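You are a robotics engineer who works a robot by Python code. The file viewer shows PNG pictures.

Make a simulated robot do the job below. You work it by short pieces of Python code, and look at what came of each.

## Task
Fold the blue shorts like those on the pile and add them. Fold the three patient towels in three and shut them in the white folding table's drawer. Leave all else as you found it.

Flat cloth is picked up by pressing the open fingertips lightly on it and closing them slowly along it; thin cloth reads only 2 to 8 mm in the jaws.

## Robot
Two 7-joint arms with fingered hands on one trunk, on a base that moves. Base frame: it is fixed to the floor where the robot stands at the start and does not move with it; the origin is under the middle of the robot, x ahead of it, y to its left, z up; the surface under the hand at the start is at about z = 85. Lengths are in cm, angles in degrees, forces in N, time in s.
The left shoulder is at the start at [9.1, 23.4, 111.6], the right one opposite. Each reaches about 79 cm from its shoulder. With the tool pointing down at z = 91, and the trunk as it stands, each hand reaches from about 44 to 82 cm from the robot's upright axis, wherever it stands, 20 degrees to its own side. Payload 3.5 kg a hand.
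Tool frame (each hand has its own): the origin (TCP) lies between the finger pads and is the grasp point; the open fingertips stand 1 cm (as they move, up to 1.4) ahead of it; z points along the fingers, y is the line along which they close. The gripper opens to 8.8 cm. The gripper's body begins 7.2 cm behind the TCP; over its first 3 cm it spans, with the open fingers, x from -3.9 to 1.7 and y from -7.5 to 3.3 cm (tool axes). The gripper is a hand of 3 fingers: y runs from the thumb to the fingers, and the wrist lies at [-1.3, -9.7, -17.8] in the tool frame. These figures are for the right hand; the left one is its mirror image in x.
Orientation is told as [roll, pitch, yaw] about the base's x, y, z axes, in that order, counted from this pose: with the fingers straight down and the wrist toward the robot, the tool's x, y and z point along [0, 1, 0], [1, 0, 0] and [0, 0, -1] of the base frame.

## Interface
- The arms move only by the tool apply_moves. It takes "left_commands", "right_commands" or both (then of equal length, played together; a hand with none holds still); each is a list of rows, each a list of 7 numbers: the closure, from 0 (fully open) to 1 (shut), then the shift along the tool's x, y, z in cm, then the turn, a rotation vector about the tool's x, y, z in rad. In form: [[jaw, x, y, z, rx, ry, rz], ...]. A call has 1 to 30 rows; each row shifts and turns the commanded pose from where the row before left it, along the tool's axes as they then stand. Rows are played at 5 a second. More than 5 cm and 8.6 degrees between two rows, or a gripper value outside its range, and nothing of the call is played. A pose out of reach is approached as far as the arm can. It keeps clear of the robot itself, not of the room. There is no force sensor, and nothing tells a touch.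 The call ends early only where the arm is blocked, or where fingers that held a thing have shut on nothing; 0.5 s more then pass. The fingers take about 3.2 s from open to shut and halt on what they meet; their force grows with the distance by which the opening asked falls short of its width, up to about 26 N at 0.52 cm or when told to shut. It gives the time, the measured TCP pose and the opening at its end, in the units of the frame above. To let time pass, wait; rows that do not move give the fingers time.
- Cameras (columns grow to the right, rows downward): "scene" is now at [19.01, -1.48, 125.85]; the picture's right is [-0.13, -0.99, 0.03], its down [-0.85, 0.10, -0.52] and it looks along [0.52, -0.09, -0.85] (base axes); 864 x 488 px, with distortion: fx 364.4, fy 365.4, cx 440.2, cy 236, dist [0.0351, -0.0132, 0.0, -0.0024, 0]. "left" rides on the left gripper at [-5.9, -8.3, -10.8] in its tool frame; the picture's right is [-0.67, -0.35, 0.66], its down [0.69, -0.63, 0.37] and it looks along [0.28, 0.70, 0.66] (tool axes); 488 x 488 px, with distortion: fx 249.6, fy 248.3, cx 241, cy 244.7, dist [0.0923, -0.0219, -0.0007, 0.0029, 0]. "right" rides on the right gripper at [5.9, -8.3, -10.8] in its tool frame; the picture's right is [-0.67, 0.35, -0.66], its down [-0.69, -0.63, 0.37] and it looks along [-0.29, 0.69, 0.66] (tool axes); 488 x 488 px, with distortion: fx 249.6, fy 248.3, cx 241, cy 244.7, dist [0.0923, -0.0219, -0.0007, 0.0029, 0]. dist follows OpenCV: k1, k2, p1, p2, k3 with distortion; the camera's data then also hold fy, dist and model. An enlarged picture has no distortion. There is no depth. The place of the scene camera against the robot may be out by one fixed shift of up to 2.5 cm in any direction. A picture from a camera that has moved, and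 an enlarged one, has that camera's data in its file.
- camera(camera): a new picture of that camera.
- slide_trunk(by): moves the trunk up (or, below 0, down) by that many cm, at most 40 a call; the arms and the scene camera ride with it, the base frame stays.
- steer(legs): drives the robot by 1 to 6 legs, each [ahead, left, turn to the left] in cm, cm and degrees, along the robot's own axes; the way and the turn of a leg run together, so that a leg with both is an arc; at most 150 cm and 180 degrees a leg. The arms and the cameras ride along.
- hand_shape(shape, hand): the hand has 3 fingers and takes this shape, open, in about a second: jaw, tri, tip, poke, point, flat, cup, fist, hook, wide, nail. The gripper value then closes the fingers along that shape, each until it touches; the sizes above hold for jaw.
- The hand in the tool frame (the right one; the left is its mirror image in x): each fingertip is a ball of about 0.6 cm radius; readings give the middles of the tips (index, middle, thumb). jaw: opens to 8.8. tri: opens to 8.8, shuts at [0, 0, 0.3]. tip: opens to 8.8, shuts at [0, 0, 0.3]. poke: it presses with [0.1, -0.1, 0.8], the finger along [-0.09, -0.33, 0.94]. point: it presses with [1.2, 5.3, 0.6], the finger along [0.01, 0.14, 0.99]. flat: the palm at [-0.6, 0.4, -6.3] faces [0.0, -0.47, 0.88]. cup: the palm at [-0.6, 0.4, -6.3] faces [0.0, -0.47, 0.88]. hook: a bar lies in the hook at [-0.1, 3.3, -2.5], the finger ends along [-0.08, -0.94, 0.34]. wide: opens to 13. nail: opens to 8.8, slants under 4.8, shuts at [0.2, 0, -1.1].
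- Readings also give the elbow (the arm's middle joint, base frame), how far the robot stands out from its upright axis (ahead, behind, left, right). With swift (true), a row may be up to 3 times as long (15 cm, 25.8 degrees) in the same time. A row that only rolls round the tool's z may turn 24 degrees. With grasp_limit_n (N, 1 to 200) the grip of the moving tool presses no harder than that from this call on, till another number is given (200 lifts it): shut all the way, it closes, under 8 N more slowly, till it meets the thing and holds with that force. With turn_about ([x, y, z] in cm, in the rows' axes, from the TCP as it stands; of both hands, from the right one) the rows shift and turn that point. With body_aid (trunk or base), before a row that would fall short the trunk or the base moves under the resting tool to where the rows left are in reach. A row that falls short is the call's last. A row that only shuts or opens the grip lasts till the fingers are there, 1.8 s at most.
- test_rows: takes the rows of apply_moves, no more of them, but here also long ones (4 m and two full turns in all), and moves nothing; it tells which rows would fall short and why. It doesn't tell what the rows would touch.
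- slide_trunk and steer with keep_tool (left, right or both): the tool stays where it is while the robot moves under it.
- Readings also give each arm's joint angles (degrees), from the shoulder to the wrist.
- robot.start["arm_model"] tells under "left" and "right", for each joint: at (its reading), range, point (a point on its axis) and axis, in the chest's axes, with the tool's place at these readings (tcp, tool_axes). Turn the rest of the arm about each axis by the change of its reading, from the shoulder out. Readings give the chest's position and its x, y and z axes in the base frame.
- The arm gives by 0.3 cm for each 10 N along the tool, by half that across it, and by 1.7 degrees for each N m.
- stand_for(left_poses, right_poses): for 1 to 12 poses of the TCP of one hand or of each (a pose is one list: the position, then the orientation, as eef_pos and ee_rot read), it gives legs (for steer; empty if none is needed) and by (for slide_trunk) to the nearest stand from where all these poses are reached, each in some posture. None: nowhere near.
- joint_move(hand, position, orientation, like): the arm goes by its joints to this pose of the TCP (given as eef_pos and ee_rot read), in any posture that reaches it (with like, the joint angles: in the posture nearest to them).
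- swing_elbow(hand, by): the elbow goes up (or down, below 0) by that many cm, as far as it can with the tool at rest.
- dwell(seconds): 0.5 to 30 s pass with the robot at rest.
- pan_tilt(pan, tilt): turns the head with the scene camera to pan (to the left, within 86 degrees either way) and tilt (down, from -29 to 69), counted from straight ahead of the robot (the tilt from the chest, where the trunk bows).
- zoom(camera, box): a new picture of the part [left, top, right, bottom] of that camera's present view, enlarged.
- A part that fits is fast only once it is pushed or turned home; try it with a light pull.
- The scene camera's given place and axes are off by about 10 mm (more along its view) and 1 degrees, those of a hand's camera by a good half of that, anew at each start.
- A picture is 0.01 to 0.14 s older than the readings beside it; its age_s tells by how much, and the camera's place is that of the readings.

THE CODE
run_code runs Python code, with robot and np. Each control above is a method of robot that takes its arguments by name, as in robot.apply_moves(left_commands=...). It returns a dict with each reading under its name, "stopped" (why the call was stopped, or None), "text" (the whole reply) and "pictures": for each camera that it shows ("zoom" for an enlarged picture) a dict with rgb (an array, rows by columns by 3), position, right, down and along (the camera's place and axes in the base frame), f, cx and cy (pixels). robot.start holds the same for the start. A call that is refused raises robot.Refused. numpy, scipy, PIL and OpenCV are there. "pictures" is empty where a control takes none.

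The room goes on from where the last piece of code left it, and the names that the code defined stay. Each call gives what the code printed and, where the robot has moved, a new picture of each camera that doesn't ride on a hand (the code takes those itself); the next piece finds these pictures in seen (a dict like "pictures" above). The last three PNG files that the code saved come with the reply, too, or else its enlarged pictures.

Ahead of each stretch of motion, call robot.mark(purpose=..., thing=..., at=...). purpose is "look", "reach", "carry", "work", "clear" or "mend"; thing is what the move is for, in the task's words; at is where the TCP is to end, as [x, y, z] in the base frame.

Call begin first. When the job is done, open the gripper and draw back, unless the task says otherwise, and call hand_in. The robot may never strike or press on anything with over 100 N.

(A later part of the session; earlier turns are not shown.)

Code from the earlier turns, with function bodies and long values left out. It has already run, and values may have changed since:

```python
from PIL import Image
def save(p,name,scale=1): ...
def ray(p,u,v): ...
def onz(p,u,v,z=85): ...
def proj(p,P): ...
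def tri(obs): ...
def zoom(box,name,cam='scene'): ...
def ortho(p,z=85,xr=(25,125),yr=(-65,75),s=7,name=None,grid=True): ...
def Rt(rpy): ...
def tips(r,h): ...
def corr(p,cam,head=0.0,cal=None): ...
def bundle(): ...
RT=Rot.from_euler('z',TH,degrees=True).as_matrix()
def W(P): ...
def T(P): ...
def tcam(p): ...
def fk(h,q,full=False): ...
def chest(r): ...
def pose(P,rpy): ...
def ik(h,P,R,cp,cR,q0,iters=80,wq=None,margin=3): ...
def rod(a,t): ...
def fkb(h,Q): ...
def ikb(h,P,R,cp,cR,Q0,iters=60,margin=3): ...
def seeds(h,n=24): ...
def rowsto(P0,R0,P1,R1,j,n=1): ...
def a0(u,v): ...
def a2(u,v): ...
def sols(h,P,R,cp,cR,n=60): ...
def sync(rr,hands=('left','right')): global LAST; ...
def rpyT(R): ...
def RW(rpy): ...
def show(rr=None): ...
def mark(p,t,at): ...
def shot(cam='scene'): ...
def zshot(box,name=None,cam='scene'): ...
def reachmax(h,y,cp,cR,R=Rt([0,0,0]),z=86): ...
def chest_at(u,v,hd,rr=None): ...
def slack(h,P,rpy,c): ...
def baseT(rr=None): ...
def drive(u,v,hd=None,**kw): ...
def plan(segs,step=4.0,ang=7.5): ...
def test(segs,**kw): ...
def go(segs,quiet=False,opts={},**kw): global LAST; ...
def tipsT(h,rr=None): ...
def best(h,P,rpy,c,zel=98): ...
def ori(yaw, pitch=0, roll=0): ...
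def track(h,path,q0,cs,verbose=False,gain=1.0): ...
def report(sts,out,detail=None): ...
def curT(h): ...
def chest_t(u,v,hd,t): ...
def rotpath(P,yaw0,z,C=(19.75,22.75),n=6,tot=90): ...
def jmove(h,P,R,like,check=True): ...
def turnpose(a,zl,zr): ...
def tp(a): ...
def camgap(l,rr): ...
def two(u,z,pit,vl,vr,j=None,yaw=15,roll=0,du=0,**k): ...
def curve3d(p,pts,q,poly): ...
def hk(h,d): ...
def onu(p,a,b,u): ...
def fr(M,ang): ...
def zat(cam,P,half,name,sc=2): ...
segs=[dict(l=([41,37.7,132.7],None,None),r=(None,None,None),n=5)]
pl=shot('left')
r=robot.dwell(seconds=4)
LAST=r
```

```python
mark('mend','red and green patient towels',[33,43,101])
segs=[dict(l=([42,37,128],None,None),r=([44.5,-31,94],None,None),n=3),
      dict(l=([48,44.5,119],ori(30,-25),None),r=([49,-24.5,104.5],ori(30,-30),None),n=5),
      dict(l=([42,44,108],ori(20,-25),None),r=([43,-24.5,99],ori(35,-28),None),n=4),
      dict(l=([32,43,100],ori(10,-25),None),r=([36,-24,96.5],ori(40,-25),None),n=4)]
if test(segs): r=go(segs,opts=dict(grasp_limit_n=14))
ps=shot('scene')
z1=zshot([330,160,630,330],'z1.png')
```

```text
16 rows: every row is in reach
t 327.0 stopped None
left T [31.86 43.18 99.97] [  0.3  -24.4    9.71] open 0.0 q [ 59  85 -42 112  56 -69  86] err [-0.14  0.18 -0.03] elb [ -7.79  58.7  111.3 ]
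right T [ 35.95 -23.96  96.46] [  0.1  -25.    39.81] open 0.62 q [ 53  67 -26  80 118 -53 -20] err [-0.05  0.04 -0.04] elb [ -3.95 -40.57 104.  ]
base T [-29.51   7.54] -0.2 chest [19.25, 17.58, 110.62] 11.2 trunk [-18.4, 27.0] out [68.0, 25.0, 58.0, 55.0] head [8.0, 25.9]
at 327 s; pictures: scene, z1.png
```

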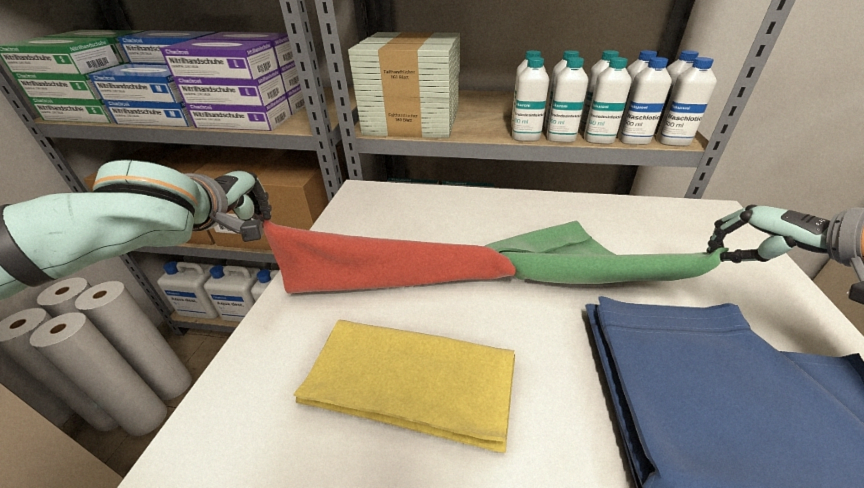

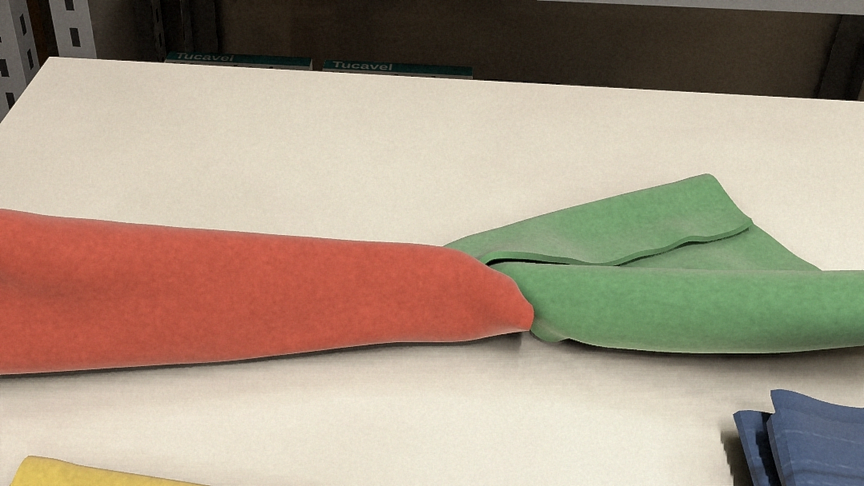

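```python
z1=zshot([465,228,535,292],'z1.png')
pr=shot('right');save(pr,'r.png')
print(onz(ps,500,262,88),onz(ps,500,262,91),onz(ps,400,286,85.3),onz(ps,288,292,85.3),onz(ps,578,222,86))
print(ps['position'])
```

```text
[39.72  6.79 88.  ] [36.27  6.96 91.  ] [34.36 23.81 85.3 ] [30.61 42.63 85.3 ] [56.76 -9.28 86.  ]
[ -9.5    9.28 130.72]
at 328 s; pictures: z1.png, r.png
```

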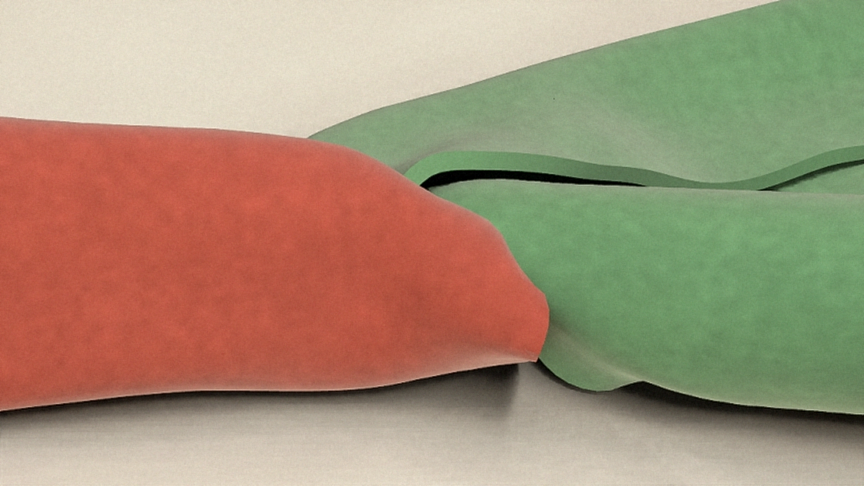

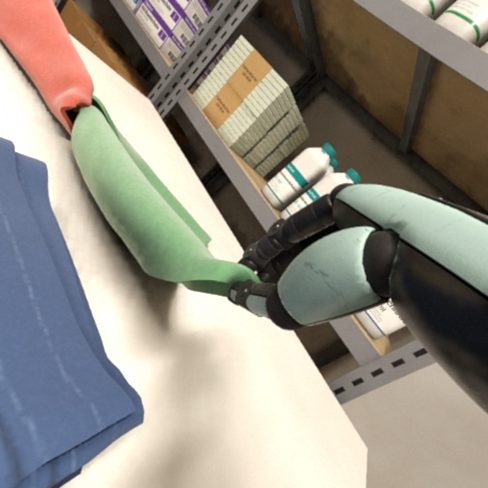

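```python
z=zshot([45,75,125,155],None,'right');save(z,'zr.png',2)
pl=shot('left');save(pl,'l.png')
```

```text
at 328 s; pictures: zr.png, l.png
```

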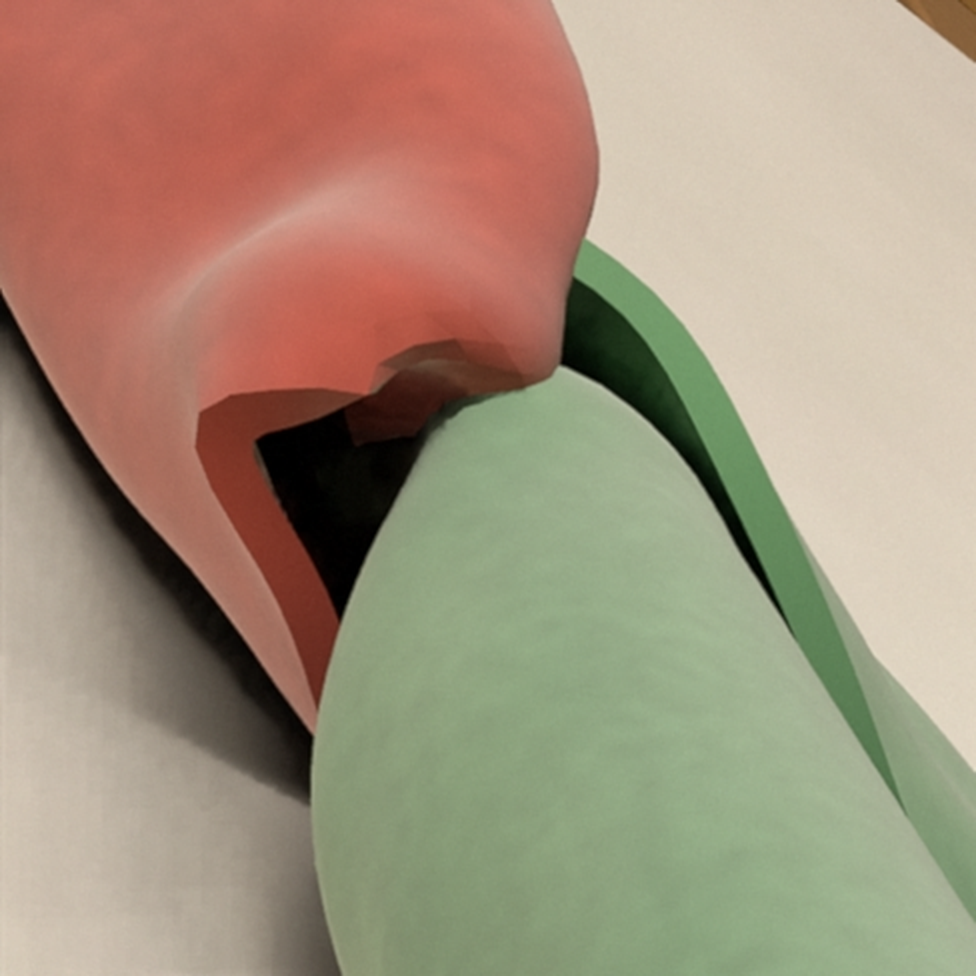

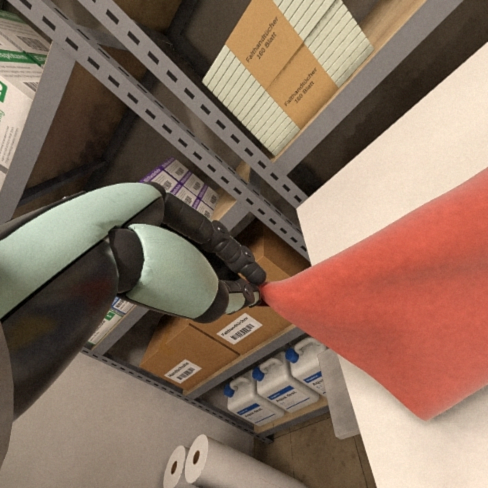

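```python
mark('mend','red patient towel',[27,43,88])
segs=[dict(l=([29,44.5,93],ori(5,-20),None),r=([35.5,-21.5,96.5],ori(50,-22),None),n=3),
      dict(l=([26.5,43,88],ori(0,-15),None),r=([35,-19,96],ori(62,-20),None),n=3)]
if test(segs): r=go(segs,opts=dict(grasp_limit_n=14))
ps=shot('scene')
z1=zshot([400,200,580,320],'z1.png')
z=zat('right',[35,8,89],45,'zr.png')
```

```text
6 rows: every row is in reach
t 329.8 stopped None
left T [26.37 43.17 87.91] [ -0.2  -14.4   -0.09] open 0.0 q [ 45  88 -46 115  51 -50  78] err [-0.13  0.17 -0.09] elb [-11.11  59.99 109.6 ]
right T [ 34.93 -18.95  95.93] [  0.2  -20.    62.01] open 0.62 q [ 63  58 -29  68 133 -78 -31] err [-0.07  0.05 -0.07] elb [  0.68 -36.55 104.  ]
base T [-29.51   7.54] -0.2 chest [19.24, 17.61, 110.62] 11.2 trunk [-18.4, 27.0] out [67.0, 25.0, 59.0, 52.0] head [8.0, 25.9]
at 330 s; pictures: scene, z1.png, zr.png
```

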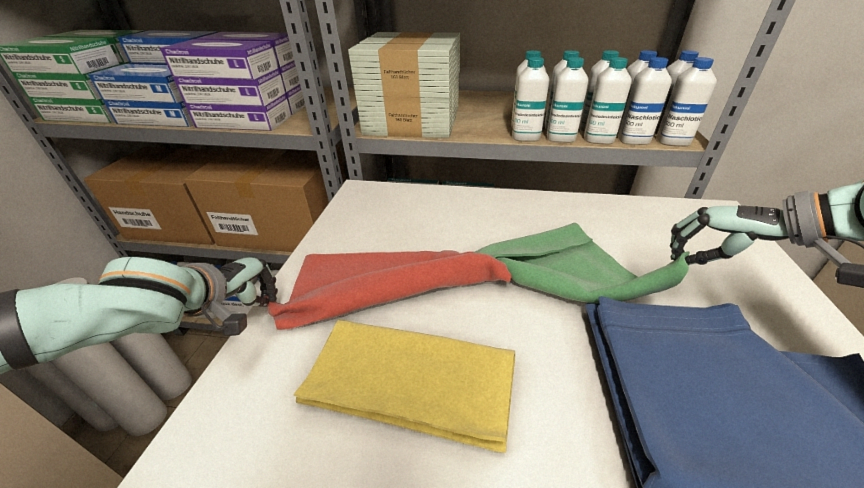

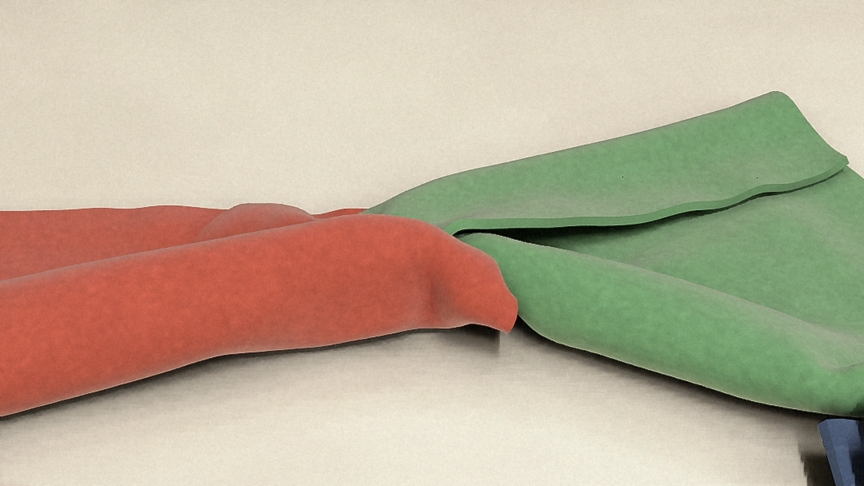

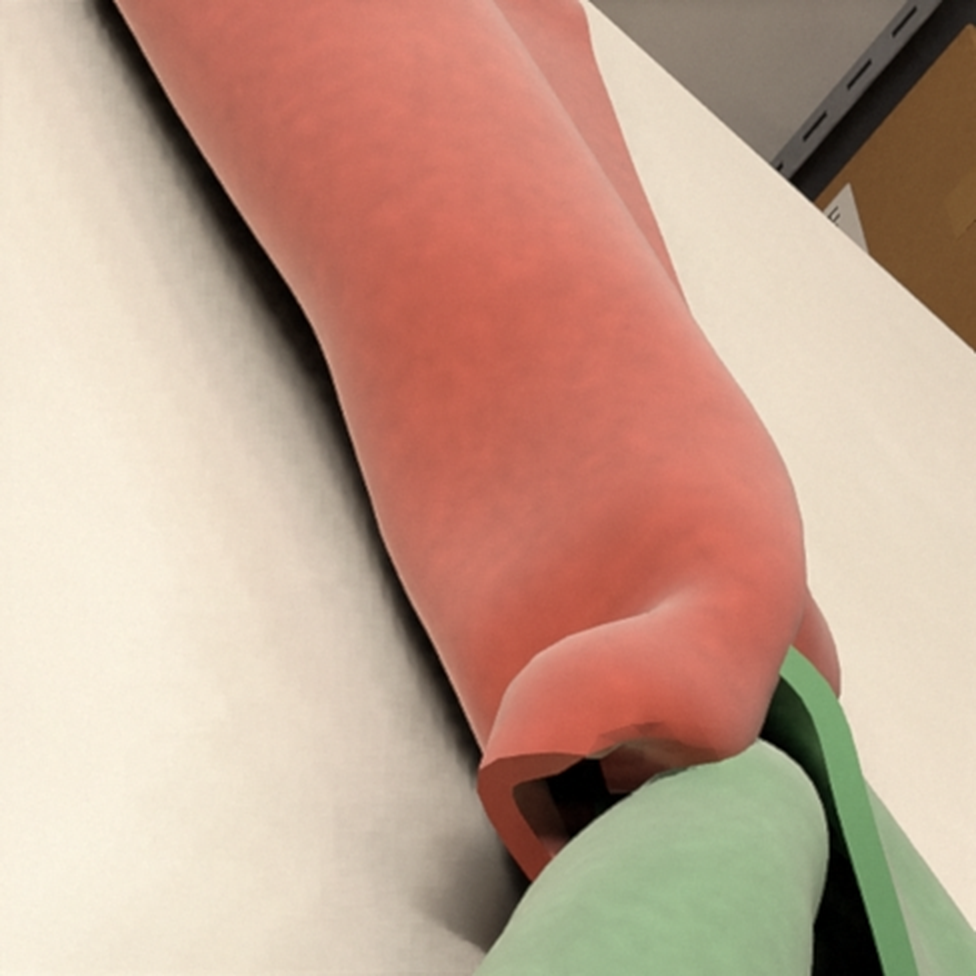

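```python
mark('clear','red patient towel',[27,42,96])
segs=[dict(l=([26.5,43,87.6],None,0.62),n=6),dict(l=([27,42.5,92],ori(-5,-10),0.55),n=2)]
if test(segs): r=go(segs,opts=dict(grasp_limit_n=14))
pl=shot('left');save(pl,'l.png')
u0,v0,h0=baseT();cs=[chest_t(u0,v0,h0,0)]
for P,o in [([42,18,98],(-40,10,0)),([42,18,98],(-60,10,0)),([44,20,97],(-60,0,0)),([44,18,97],(-30,0,0)),([44,15,97],(0,10,0)),([42,22,97],(-75,0,0)),([42,22,97],(-60,0,-15)),([42,22,97],(-60,0,15))]:
    R=ori(*o);c=np.array(P)+R@[-5.9,-8.3,-10.8]
    d=R.T@(np.array([38,11,88])-c);cc=np.array([[-0.67,-0.35,0.66],[0.69,-0.63,0.37],[0.28,0.70,0.66]])@d
    print(P,o,'cam',np.round(c,1),'px',np.round(cc[:2]/cc[2]*250+243),end=' ')
    report([0],track('left',[(T(LAST['left_eef_pos']),ori(-5,-10)),(P,R)],LAST['left_joint angles'],cs))
```

```text
8 rows: every row is in reach
t 333.3 stopped None
left T [26.87 42.6  91.9 ] [-0.3  -9.4  -5.39] open 3.84 q [ 54  90 -48 112  72 -52  61] err [-0.13  0.1  -0.1 ] elb [-10.27  59.62 112.1 ]
right T [ 34.93 -18.96  95.92] [  0.2  -20.    61.91] open 0.62 q [ 63  58 -29  68 133 -78 -31] err [-0.07  0.04 -0.08] elb [  0.62 -36.68 104.  ]
base T [-29.51   7.54] -0.2 chest [19.24, 17.59, 110.62] 11.2 trunk [-18.4, 27.0] out [67.0, 25.0, 59.0, 52.0] head [8.0, 25.9]
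[42, 18, 98] (-40, 10, 0) cam [ 33.4  17.5 110.1] px [372. 230.] 0 33/111 10/114
[42, 18, 98] (-60, 10, 0) cam [ 33.7  20.5 110.1] px [342. 219.] 0 33/111 X
[44, 20, 97] (-60, 0, 0) cam [ 34.7  24.2 107.8] px [373. 201.] 0 33/111 X
[44, 18, 97] (-30, 0, 0) cam [ 33.9  17.  107.8] px [435. 258.] 0 33/111 35/110
[44, 15, 97] (0, 10, 0) cam [ 37.7   9.1 109.1] px [405. 339.] 0 33/111 X
[42, 22, 97] (-75, 0, 0) cam [ 34.2  28.5 107.8] px [315. 199.] 0 33/111 X
[42, 22, 97] (-60, 0, -15) cam [ 35.3  27.7 109. ] px [333. 221.] 0 33/111 X
[42, 22, 97] (-60, 0, 15) cam [ 30.5  24.9 105.9] px [353. 158.] 0 33/111 35/109
at 333 s; pictures: scene, l.png
```

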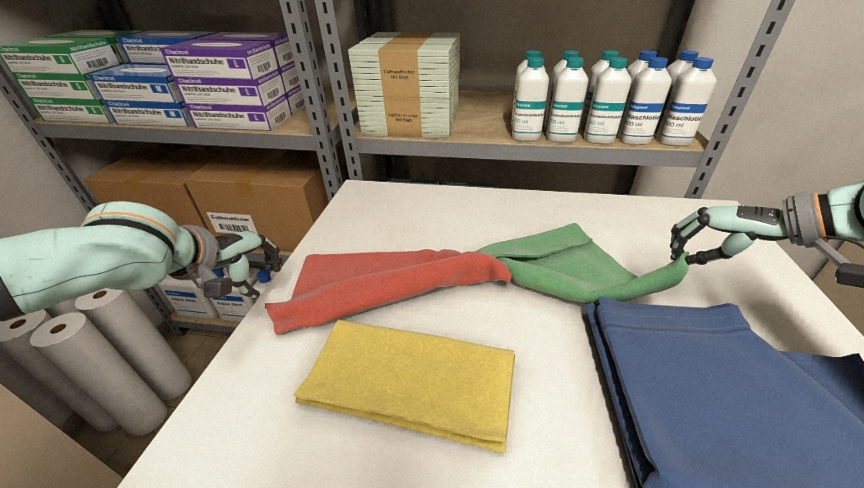

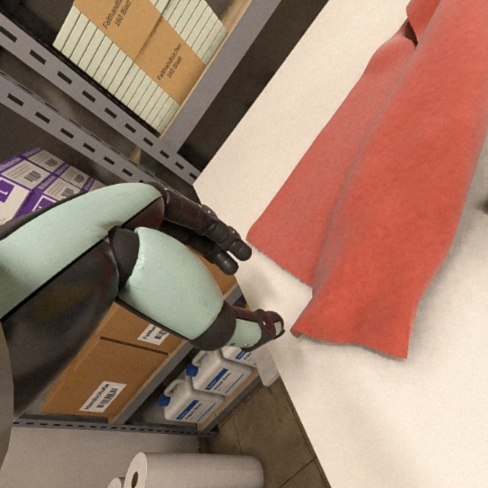

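```python
res=[]
c0=chest(LAST)
L=np.array([38.5,11,88])
cand=[]
for yaw in (10,0,-15,-30,-45,-60):
  for pit in (-10,0,10,20):
    for roll in (-20,-10,0,10):
      R=ori(yaw,pit,roll)
      for u in (42,45,48,51):
        for v in (14,20,26):
            P=np.array([u,v,95.5]);c=P+R@[-5.9,-8.3,-10.8]
            d=R.T@(L-c);cc=np.array([[-0.67,-0.35,0.66],[0.69,-0.63,0.37],[0.28,0.70,0.66]])@d
            px=cc[:2]/cc[2]*250+243
            if cc[2]>0 and 280<px[0]<440 and 60<px[1]<400 and c[0]>35: cand.append((P,R,(yaw,pit,roll),c,px))
print(len(cand))
q0=np.array(LAST['left_joint angles'],float)
qn=np.array([90,35,-55,45,60,-60,10.])
for P,R,o,c,px in cand:
    Q,e,pts=ikb('left',W(P)[None],RT@R,*c0,qn[None],iters=30,margin=1)
    if e[0]<.2 and Q[0][3]>25: res.append((c[0],P,o,np.round(c,1),np.round(px),np.round(Q[0])))
res.sort(key=lambda x:-x[0])
for x in res[:12]: print(x[1:])
```

```text
306
(array([45. , 14. , 95.5]), (10, 10, -20), array([ 39.4,  11.1, 108.9]), array([349., 397.]), array([ 95.,  19., -41.,  28.,  79., -79.,  64.]))
(array([45. , 20. , 95.5]), (10, 10, -20), array([ 39.4,  17.1, 108.9]), array([440., 369.]), array([ 90.,  28., -40.,  36.,  83., -82.,  63.]))
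(array([42. , 14. , 95.5]), (10, 20, -20), array([ 38.7,  11.5, 109.8]), array([319., 335.]), array([ 95.,  19., -38.,  27.,  88., -91.,  68.]))
(array([42. , 20. , 95.5]), (10, 20, -20), array([ 38.7,  17.5, 109.8]), array([394., 309.]), array([ 91.,  28., -38.,  35.,  91., -94.,  68.]))
(array([45. , 14. , 95.5]), (10, 0, 0), array([ 37.9,   6.7, 106.3]), array([399., 397.]), array([ 97.,  15., -48.,  31.,  65., -84.,  69.]))
(array([42. , 14. , 95.5]), (10, 10, 0), array([ 36.8,   7.1, 107.6]), array([359., 327.]), array([ 98.,  16., -46.,  30.,  75., -95.,  70.]))
(array([45. , 14. , 95.5]), (0, 0, -10), array([ 36.7,  10.1, 107.2]), array([393., 390.]), array([ 91.,  23., -45.,  41.,  73., -77.,  59.]))
(array([45. , 14. , 95.5]), (0, 0, 0), array([ 36.7,   8.1, 106.3]), array([411., 378.]), array([ 95.,  18., -48.,  35.,  69., -81.,  58.]))
(array([42. , 14. , 95.5]), (10, 10, -10), array([ 36.6,   9.1, 108.4]), array([344., 339.]), array([ 92.,  22., -43.,  43.,  78., -93.,  75.]))
(array([42. , 20. , 95.5]), (10, 10, -10), array([ 36.6,  15.1, 108.4]), array([430., 304.]), array([ 88.,  30., -43.,  50.,  81., -94.,  73.]))
(array([45. , 14. , 95.5]), (-15, 0, -20), array([ 36.5,  14.4, 107.7]), array([385., 373.]), array([ 92.,  23., -39.,  30.,  91., -70.,  29.]))
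(array([42. , 14. , 95.5]), (10, 10, -20), array([ 36.4,  11.1, 108.9]), array([329., 351.]), array([ 87.,  27., -41.,  51.,  80., -87.,  78.]))
at 333 s; pictures: none, as the robot has not moved
```

```python
mark('mend','red and green patient towels',[45,18,95.5])
segs=[dict(l=([32,36,96],ori(0,-3,-6),0.55),n=3),dict(l=([45,18,95.5],ori(8,10,-20),0.55),n=6)]
if test(segs): r=go(segs)
pl=shot('left');save(pl,'l.png',2)
z=zat('left',[39,11,88],75,'zl.png')
ortho(pl,88,(28,55),(-5,30),28,'o.png')
```

```text
9 rows: every row is in reach
t 336.2 stopped None
left T [44.75 18.08 95.28] [-19.9   10.4    7.61] open 3.84 q [ 94  30 -54  39  94 -77  64] err [-0.25  0.08 -0.22] elb [  9.88  34.28 110.4 ]
right T [ 34.93 -19.03  95.93] [  0.2  -20.    61.91] open 0.62 q [ 63  59 -29  68 133 -78 -31] err [-0.07 -0.03 -0.07] elb [  0.55 -36.8  103.9 ]
base T [-29.51   7.54] -0.2 chest [19.37, 17.47, 110.46] 11.3 trunk [-18.4, 27.0] out [80.0, 25.0, 34.0, 52.0] head [8.0, 25.9]
at 336 s; pictures: scene, l.png, zl.png, o.png
```

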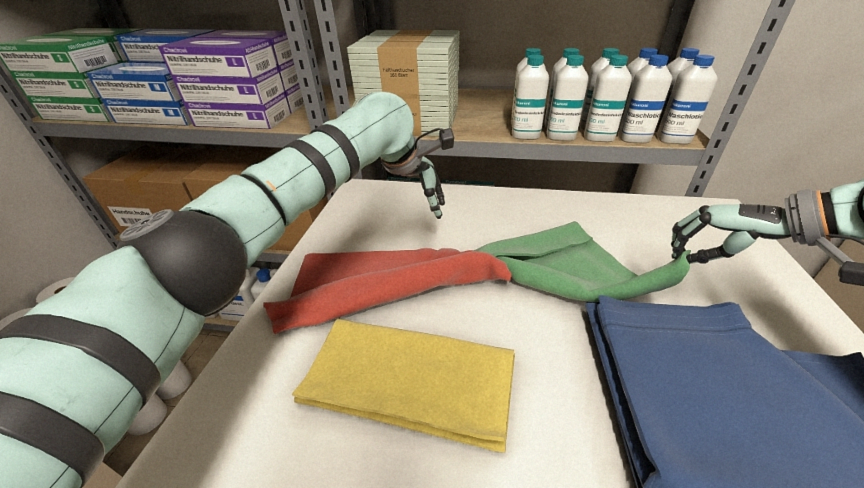

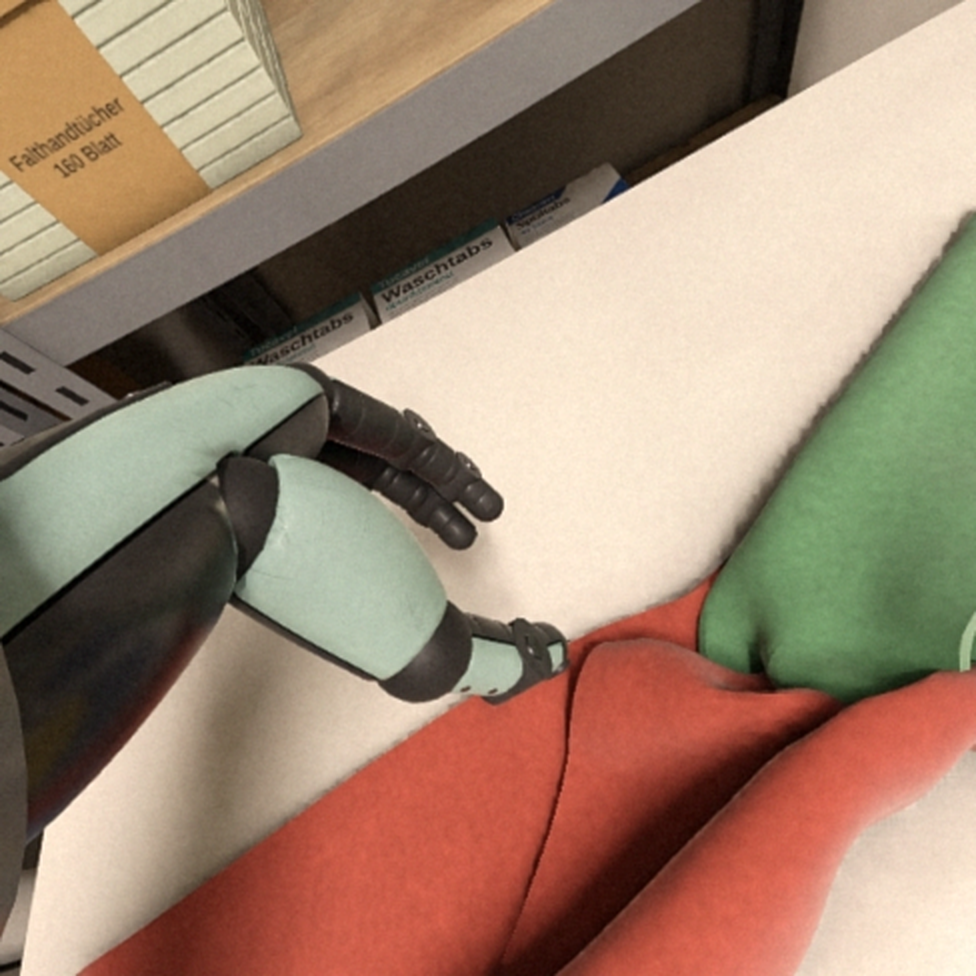

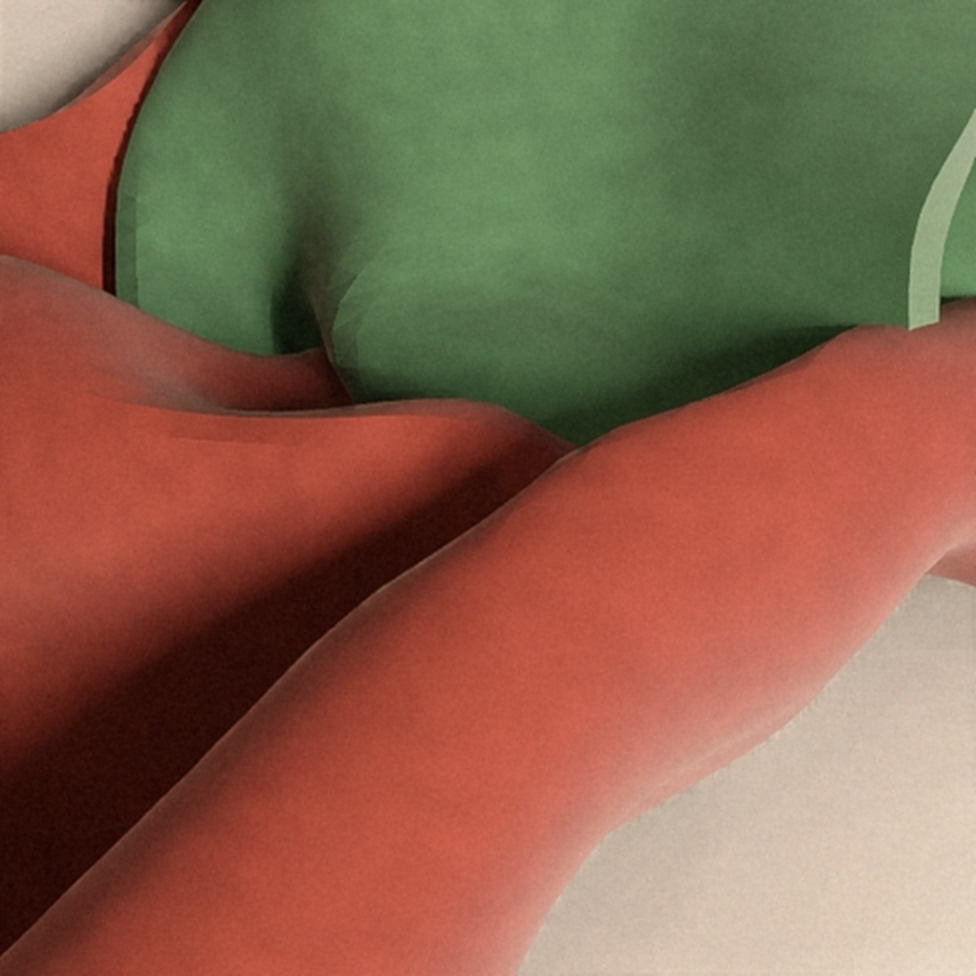

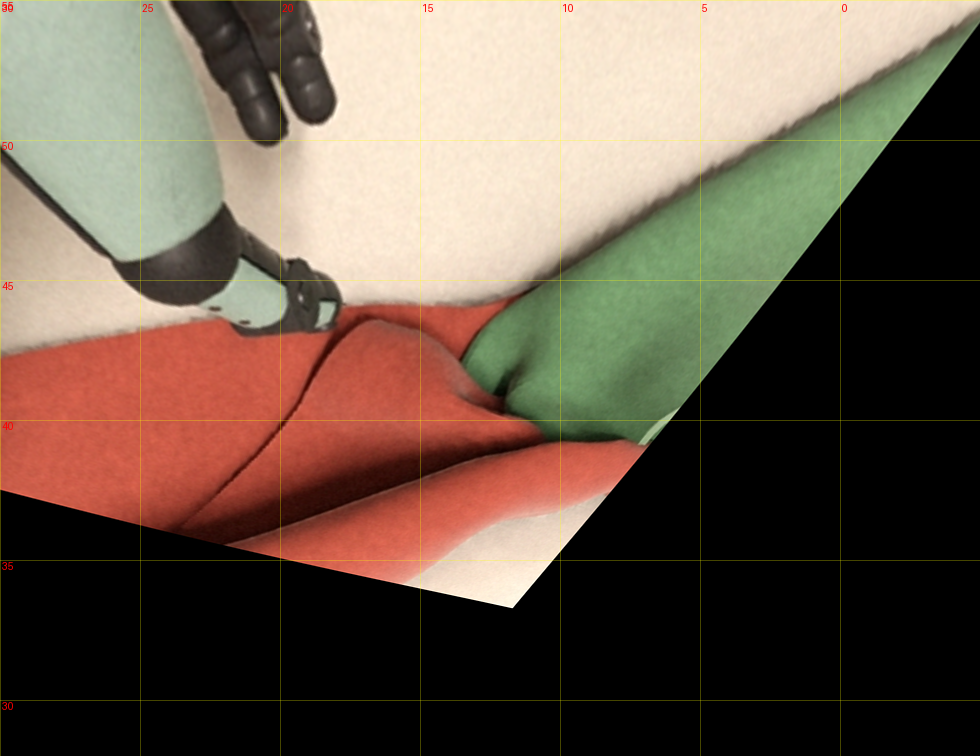

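```python
z=zshot([345,295,427,377],None,'left')
im=Image.fromarray(z['rgb']).resize((976,976),Image.LANCZOS)
a=np.array(im).astype(float)/255;Image.fromarray((a**0.6*255).astype(np.uint8)).save('zl.png')
z=zshot([406,290,488,372],None,'left')
im=Image.fromarray(z['rgb']).resize((976,976),Image.LANCZOS)
a=np.array(im).astype(float)/255;Image.fromarray((a**0.6*255).astype(np.uint8)).save('zl2.png')
z=zat('right',[37.5,7,88],24,'zr.png')
im=Image.fromarray(z['rgb']).resize((976,976),Image.LANCZOS)
a=np.array(im).astype(float)/255;Image.fromarray((a**0.5*255).astype(np.uint8)).save('zr.png')
```

```text
at 336 s; pictures: zl.png, zl2.png, zr.png
```

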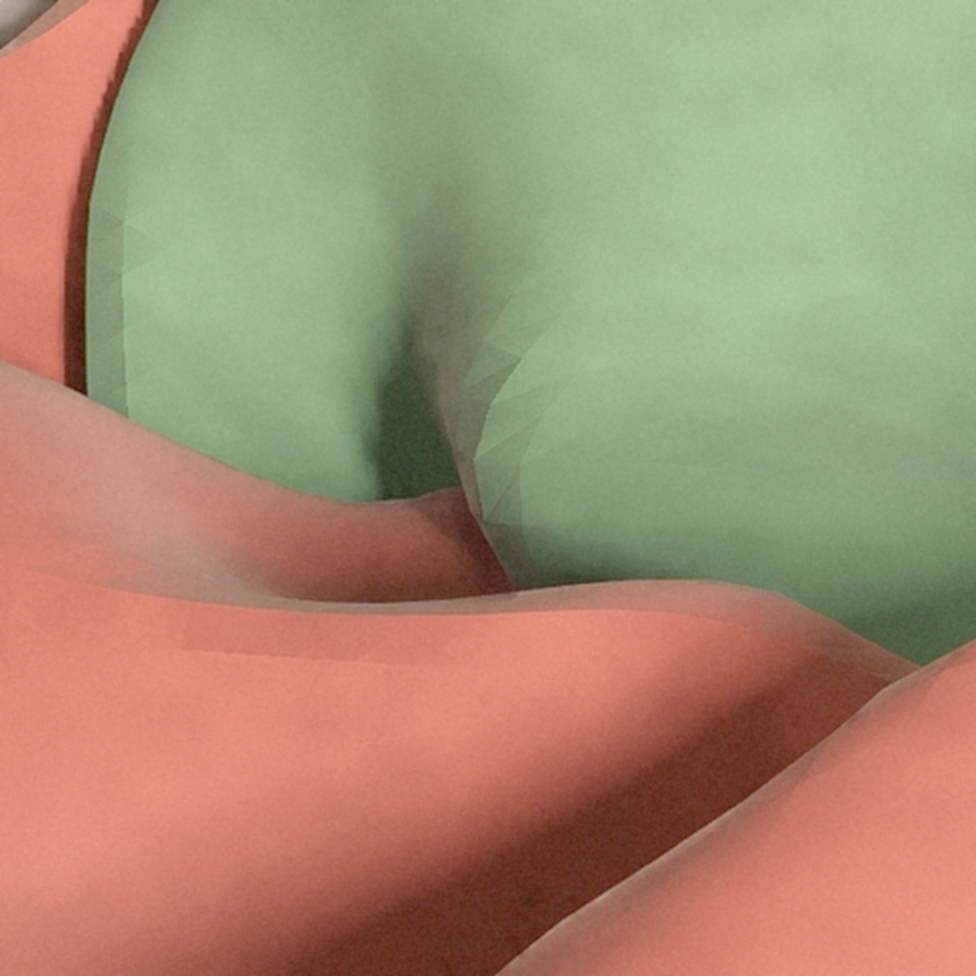

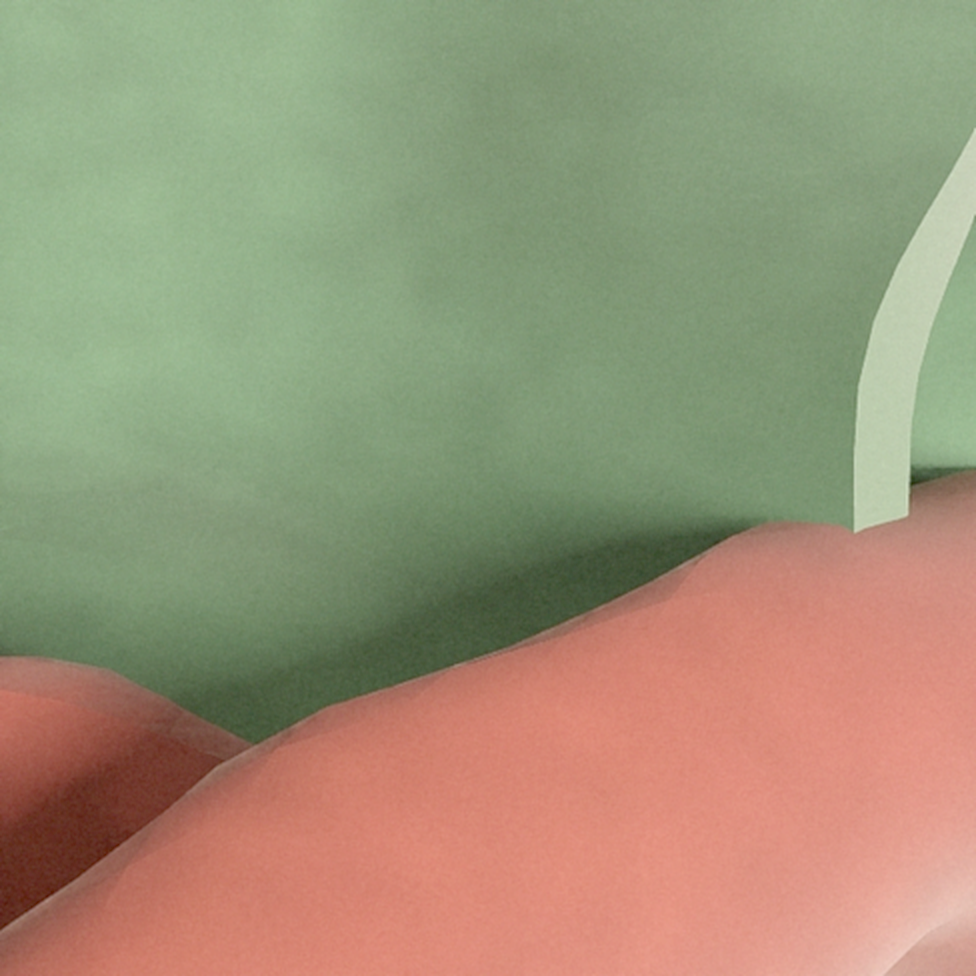

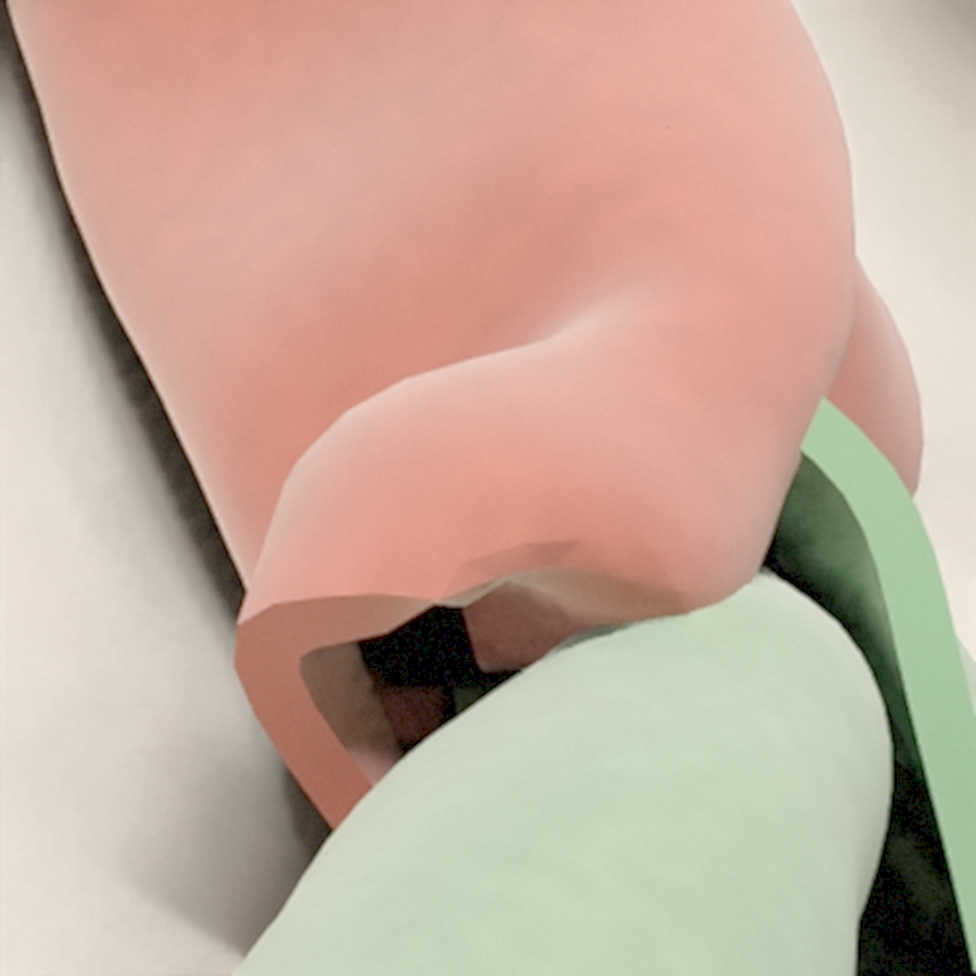

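```python
ps=shot('scene');z1=zshot([410,225,530,300],'z1.png')
rgb=z1['rgb'].astype(int)
for col in range(60,760,80):
    c=rgb[:,col];red=(c[:,0]-c[:,1]>50);idx=np.where(red)[0]
    if len(idx): 
        o,d=ray(z1,col,idx[0]);o2,d2=ray(z1,col,idx[-1])
        print(col,'top:',[np.round(o+d*(u-o[0])/d[0],1).tolist() for u in (36,38,42)],'bot:',[np.round(o2+d2*(u-o2[0])/d2[0],1).tolist() for u in (33,35)])
ortho(pl,90,(28,48),(3,28),36,'o.png')
```

```text
60 top: [[36.0, 21.3, 92.1], [38.0, 21.8, 90.4], [42.0, 22.9, 87.0]] bot: [[33.0, 21.2, 84.7], [35.0, 21.8, 82.5]]
140 top: [[36.0, 19.2, 92.7], [38.0, 19.7, 91.0], [42.0, 20.5, 87.7]] bot: [[33.0, 19.0, 86.0], [35.0, 19.4, 83.9]]
220 top: [[36.0, 17.2, 92.4], [38.0, 17.5, 90.7], [42.0, 18.2, 87.4]] bot: [[33.0, 16.9, 87.3], [35.0, 17.2, 85.3]]
300 top: [[36.0, 15.1, 93.0], [38.0, 15.4, 91.4], [42.0, 15.9, 88.0]] bot: [[33.0, 14.8, 87.8], [35.0, 15.1, 85.8]]
380 top: [[36.0, 13.1, 92.5], [38.0, 13.3, 90.9], [42.0, 13.7, 87.5]] bot: [[33.0, 12.8, 88.3], [35.0, 13.0, 86.3]]
460 top: [[36.0, 11.2, 92.8], [38.0, 11.2, 91.1], [42.0, 11.4, 87.8]] bot: [[33.0, 10.8, 89.0], [35.0, 10.9, 87.0]]
540 top: [[36.0, 9.2, 92.7], [38.0, 9.2, 91.0], [42.0, 9.2, 87.7]] bot: [[33.0, 8.9, 89.7], [35.0, 8.9, 87.7]]
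620 top: [[36.0, 7.1, 91.5], [38.0, 7.1, 89.8], [42.0, 6.9, 86.4]] bot: [[33.0, 7.0, 90.1], [35.0, 6.9, 88.2]]
at 336 s; pictures: z1.png, o.png
```

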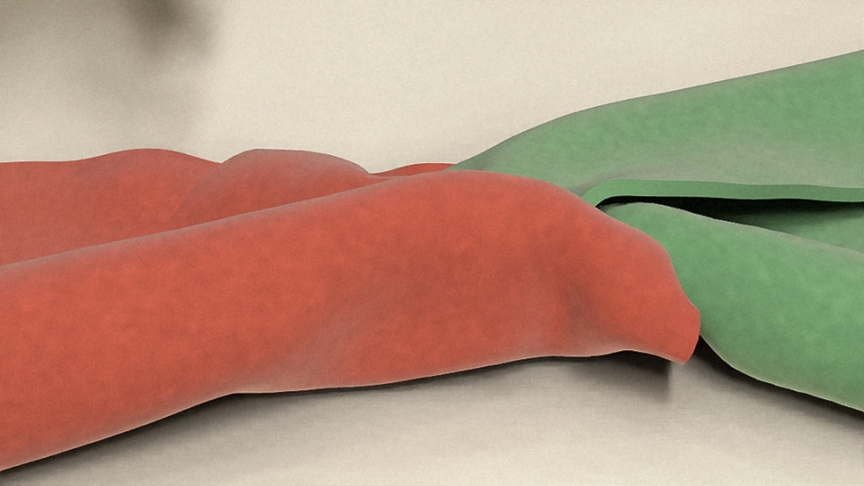

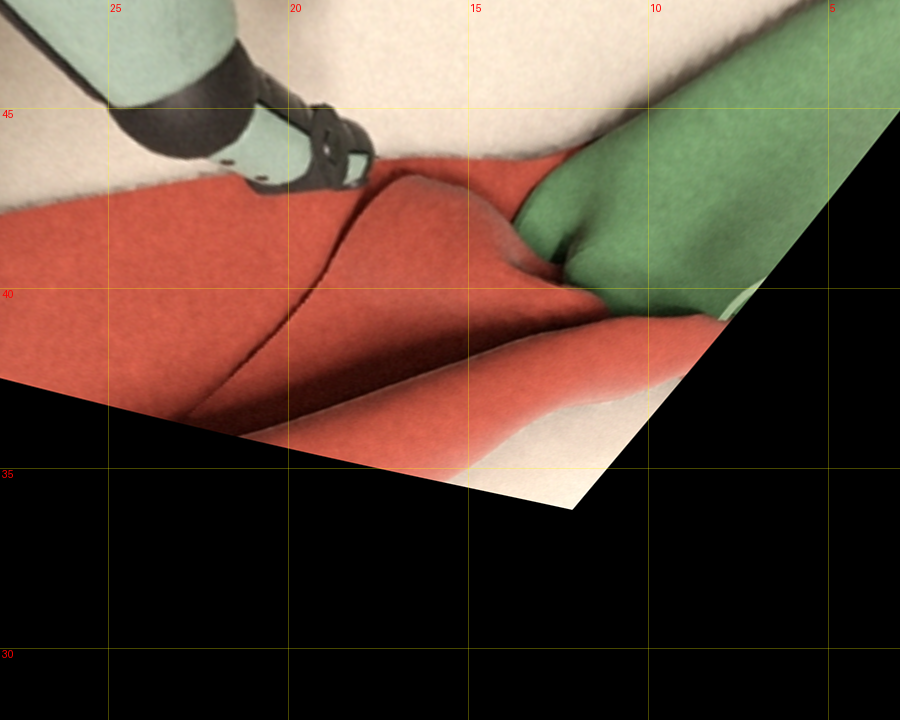

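```python
mark('mend','red patient towel',[36.4,15.8,88.2])
R=ori(15,0,-3)
segs=[dict(l=([37.2,16.1,93.3],R,0.4),n=4),dict(l=([36.5,15.8,88.2],R,0.4),n=3)]
if test(segs): r=go(segs,opts=dict(grasp_limit_n=14))
pl=shot('left');save(pl,'l.png',2)
z1=zshot([400,205,540,310],'z1.png')
```

```text
7 rows: every row is in reach
t 338.8 stopped None
left T [36.2  15.82 88.06] [-2.9   0.5  14.61] open 5.18 q [ 88  38 -71  79  75 -90 107] err [-0.3   0.02 -0.14] elb [  8.85  38.68 108.  ]
right T [ 34.97 -19.08  95.89] [  0.3  -20.    61.91] open 0.62 q [ 63  58 -29  68 133 -78 -31] err [-0.03 -0.08 -0.11] elb [  0.62 -36.68 104.  ]
base T [-29.51   7.54] -0.2 chest [19.3, 17.45, 110.59] 11.2 trunk [-18.4, 27.0] out [71.0, 25.0, 37.0, 52.0] head [8.0, 25.9]
at 339 s; pictures: scene, l.png, z1.png
```

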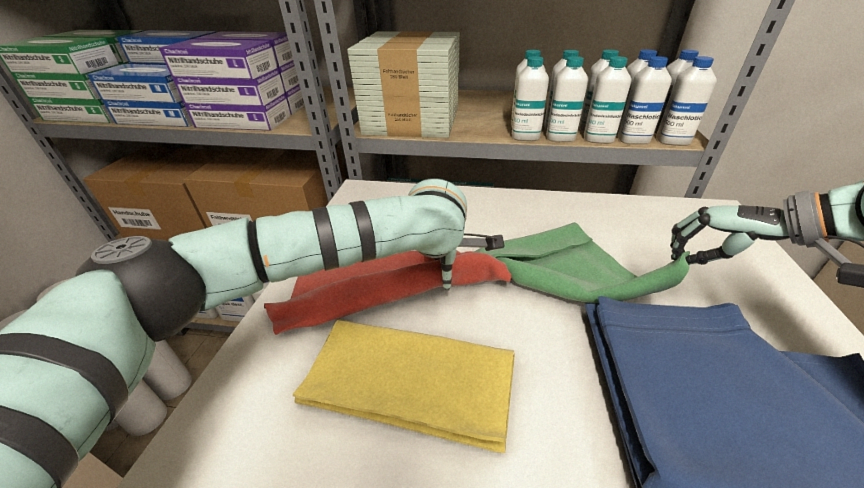

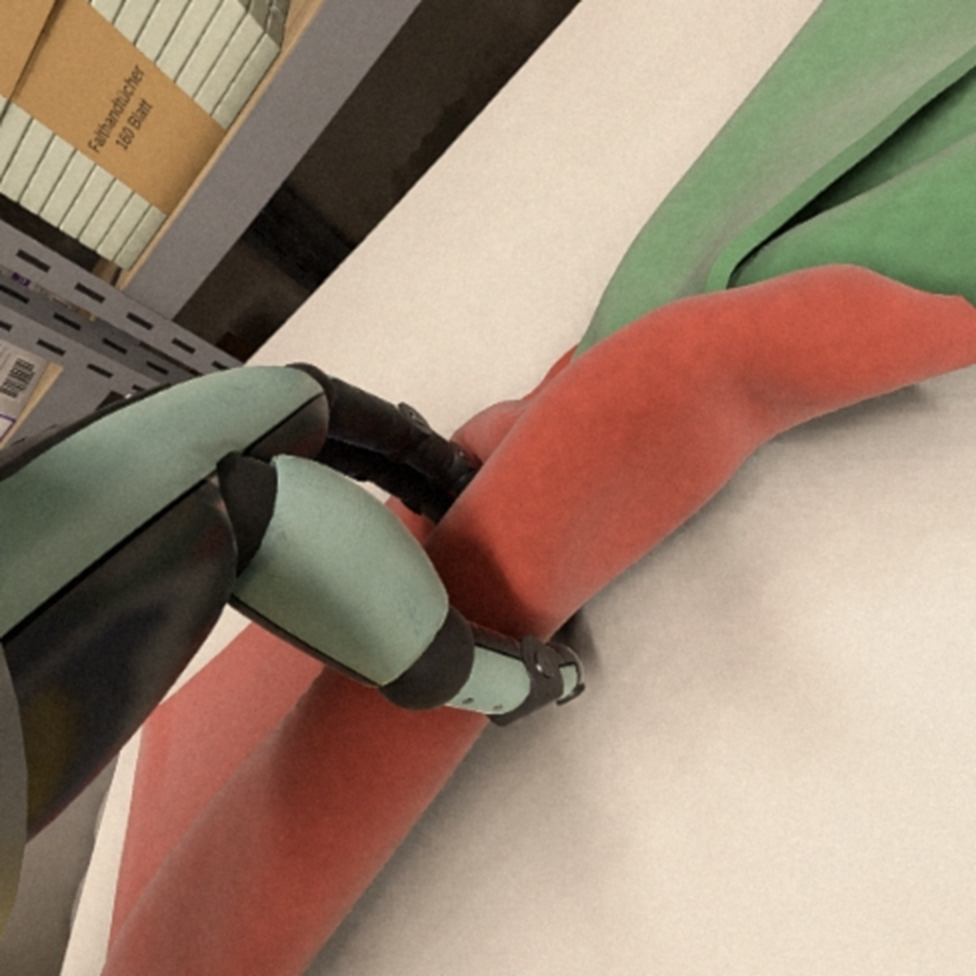

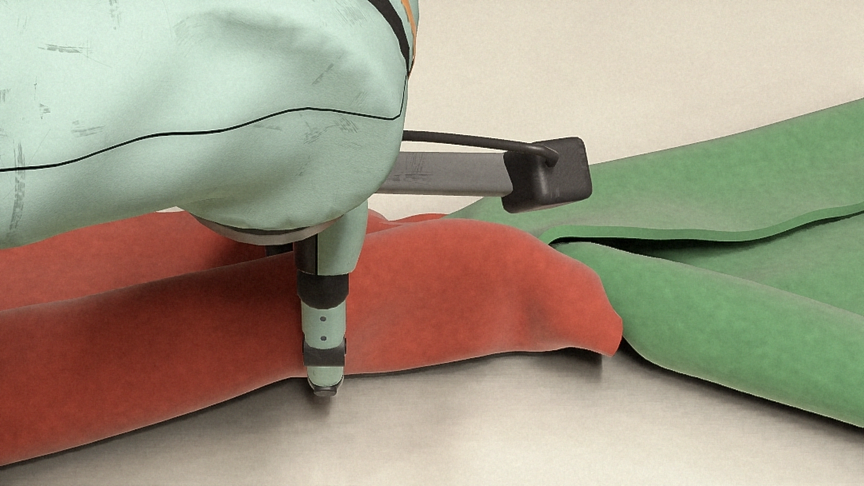

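```python
segs=[dict(l=([36.5,15.8,88.0],None,1.0),n=11),dict(l=(None,None,1.0),n=2)]
r=go(segs,opts=dict(grasp_limit_n=14))
segs=[dict(l=([33,19,91],ori(5,-45,0),None),r=([37,-17,97],None,None),n=7)]
if 0.15<r['left_opening']<2.6 and test(segs): r=go(segs,opts=dict(grasp_limit_n=14))
ps=shot('scene');z1=zshot([410,205,550,310],'z1.png')
pl=shot('left');save(pl,'l.png',2)
z=zat('right',[36,12,89],35,'zr.png')
```

```text
!!  time: 340.1
left_eef_pos: [81.24, 7.38, 88.08]
left_ee_rot: [-2.9, 0.5, -2.3]
left_opening: 3.16
left_shape: jaw
left_fingertips: [[-0.5, 2.16, 0.33], [0.87, 2.33, 0.34], [-0.06, -2.33, 0.3]]
left_joint angles: [88.0, 37.5, -71.3, 79.0, 75.2, -89.9, 106.9]
left_elbow: [61.7, 37.2, 108.0]
right_eef_pos: [69.89, -25.67, 95.89]
right_ee_rot: [0.3, -20.0, 45.0]
right_opening: 0.62
right_shape: jaw
right_fingertips: [[0.42, 0.85, 0.27], [-0.87, 0.73, 0.22], [0.21, -0.45, 0.09]]
right_joint angles: [62.9, 58.5, -28.6, 67.8, 133.4, -78.2, -31.3]
right_elbow: [31.9, -32.5, 104.0]
left joints allow a t
t 340.1 stopped stopped in row 4 (left hand): the held thing left the tool; the commanded pose is now the measured one
left T [36.22 15.83 88.08] [-2.9   0.5  14.61] open 3.16 q [ 88  38 -71  79  75 -90 107] err [-0.28  0.03  0.08] elb [  8.85  38.68 108.  ]
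right T [ 34.98 -19.09  95.89] [  0.3  -20.    61.91] open 0.62 q [ 63  58 -29  68 133 -78 -31] err [-0.02 -0.09 -0.11] elb [  0.62 -36.68 104.  ]
base T [-29.51   7.54] -0.2 chest [19.3, 17.46, 110.59] 11.2 trunk [-18.5, 26.9] out [70.0, 25.0, 37.0, 52.0] head [8.0, 25.9]
at 341 s; pictures: scene, z1.png, l.png, zr.png
```

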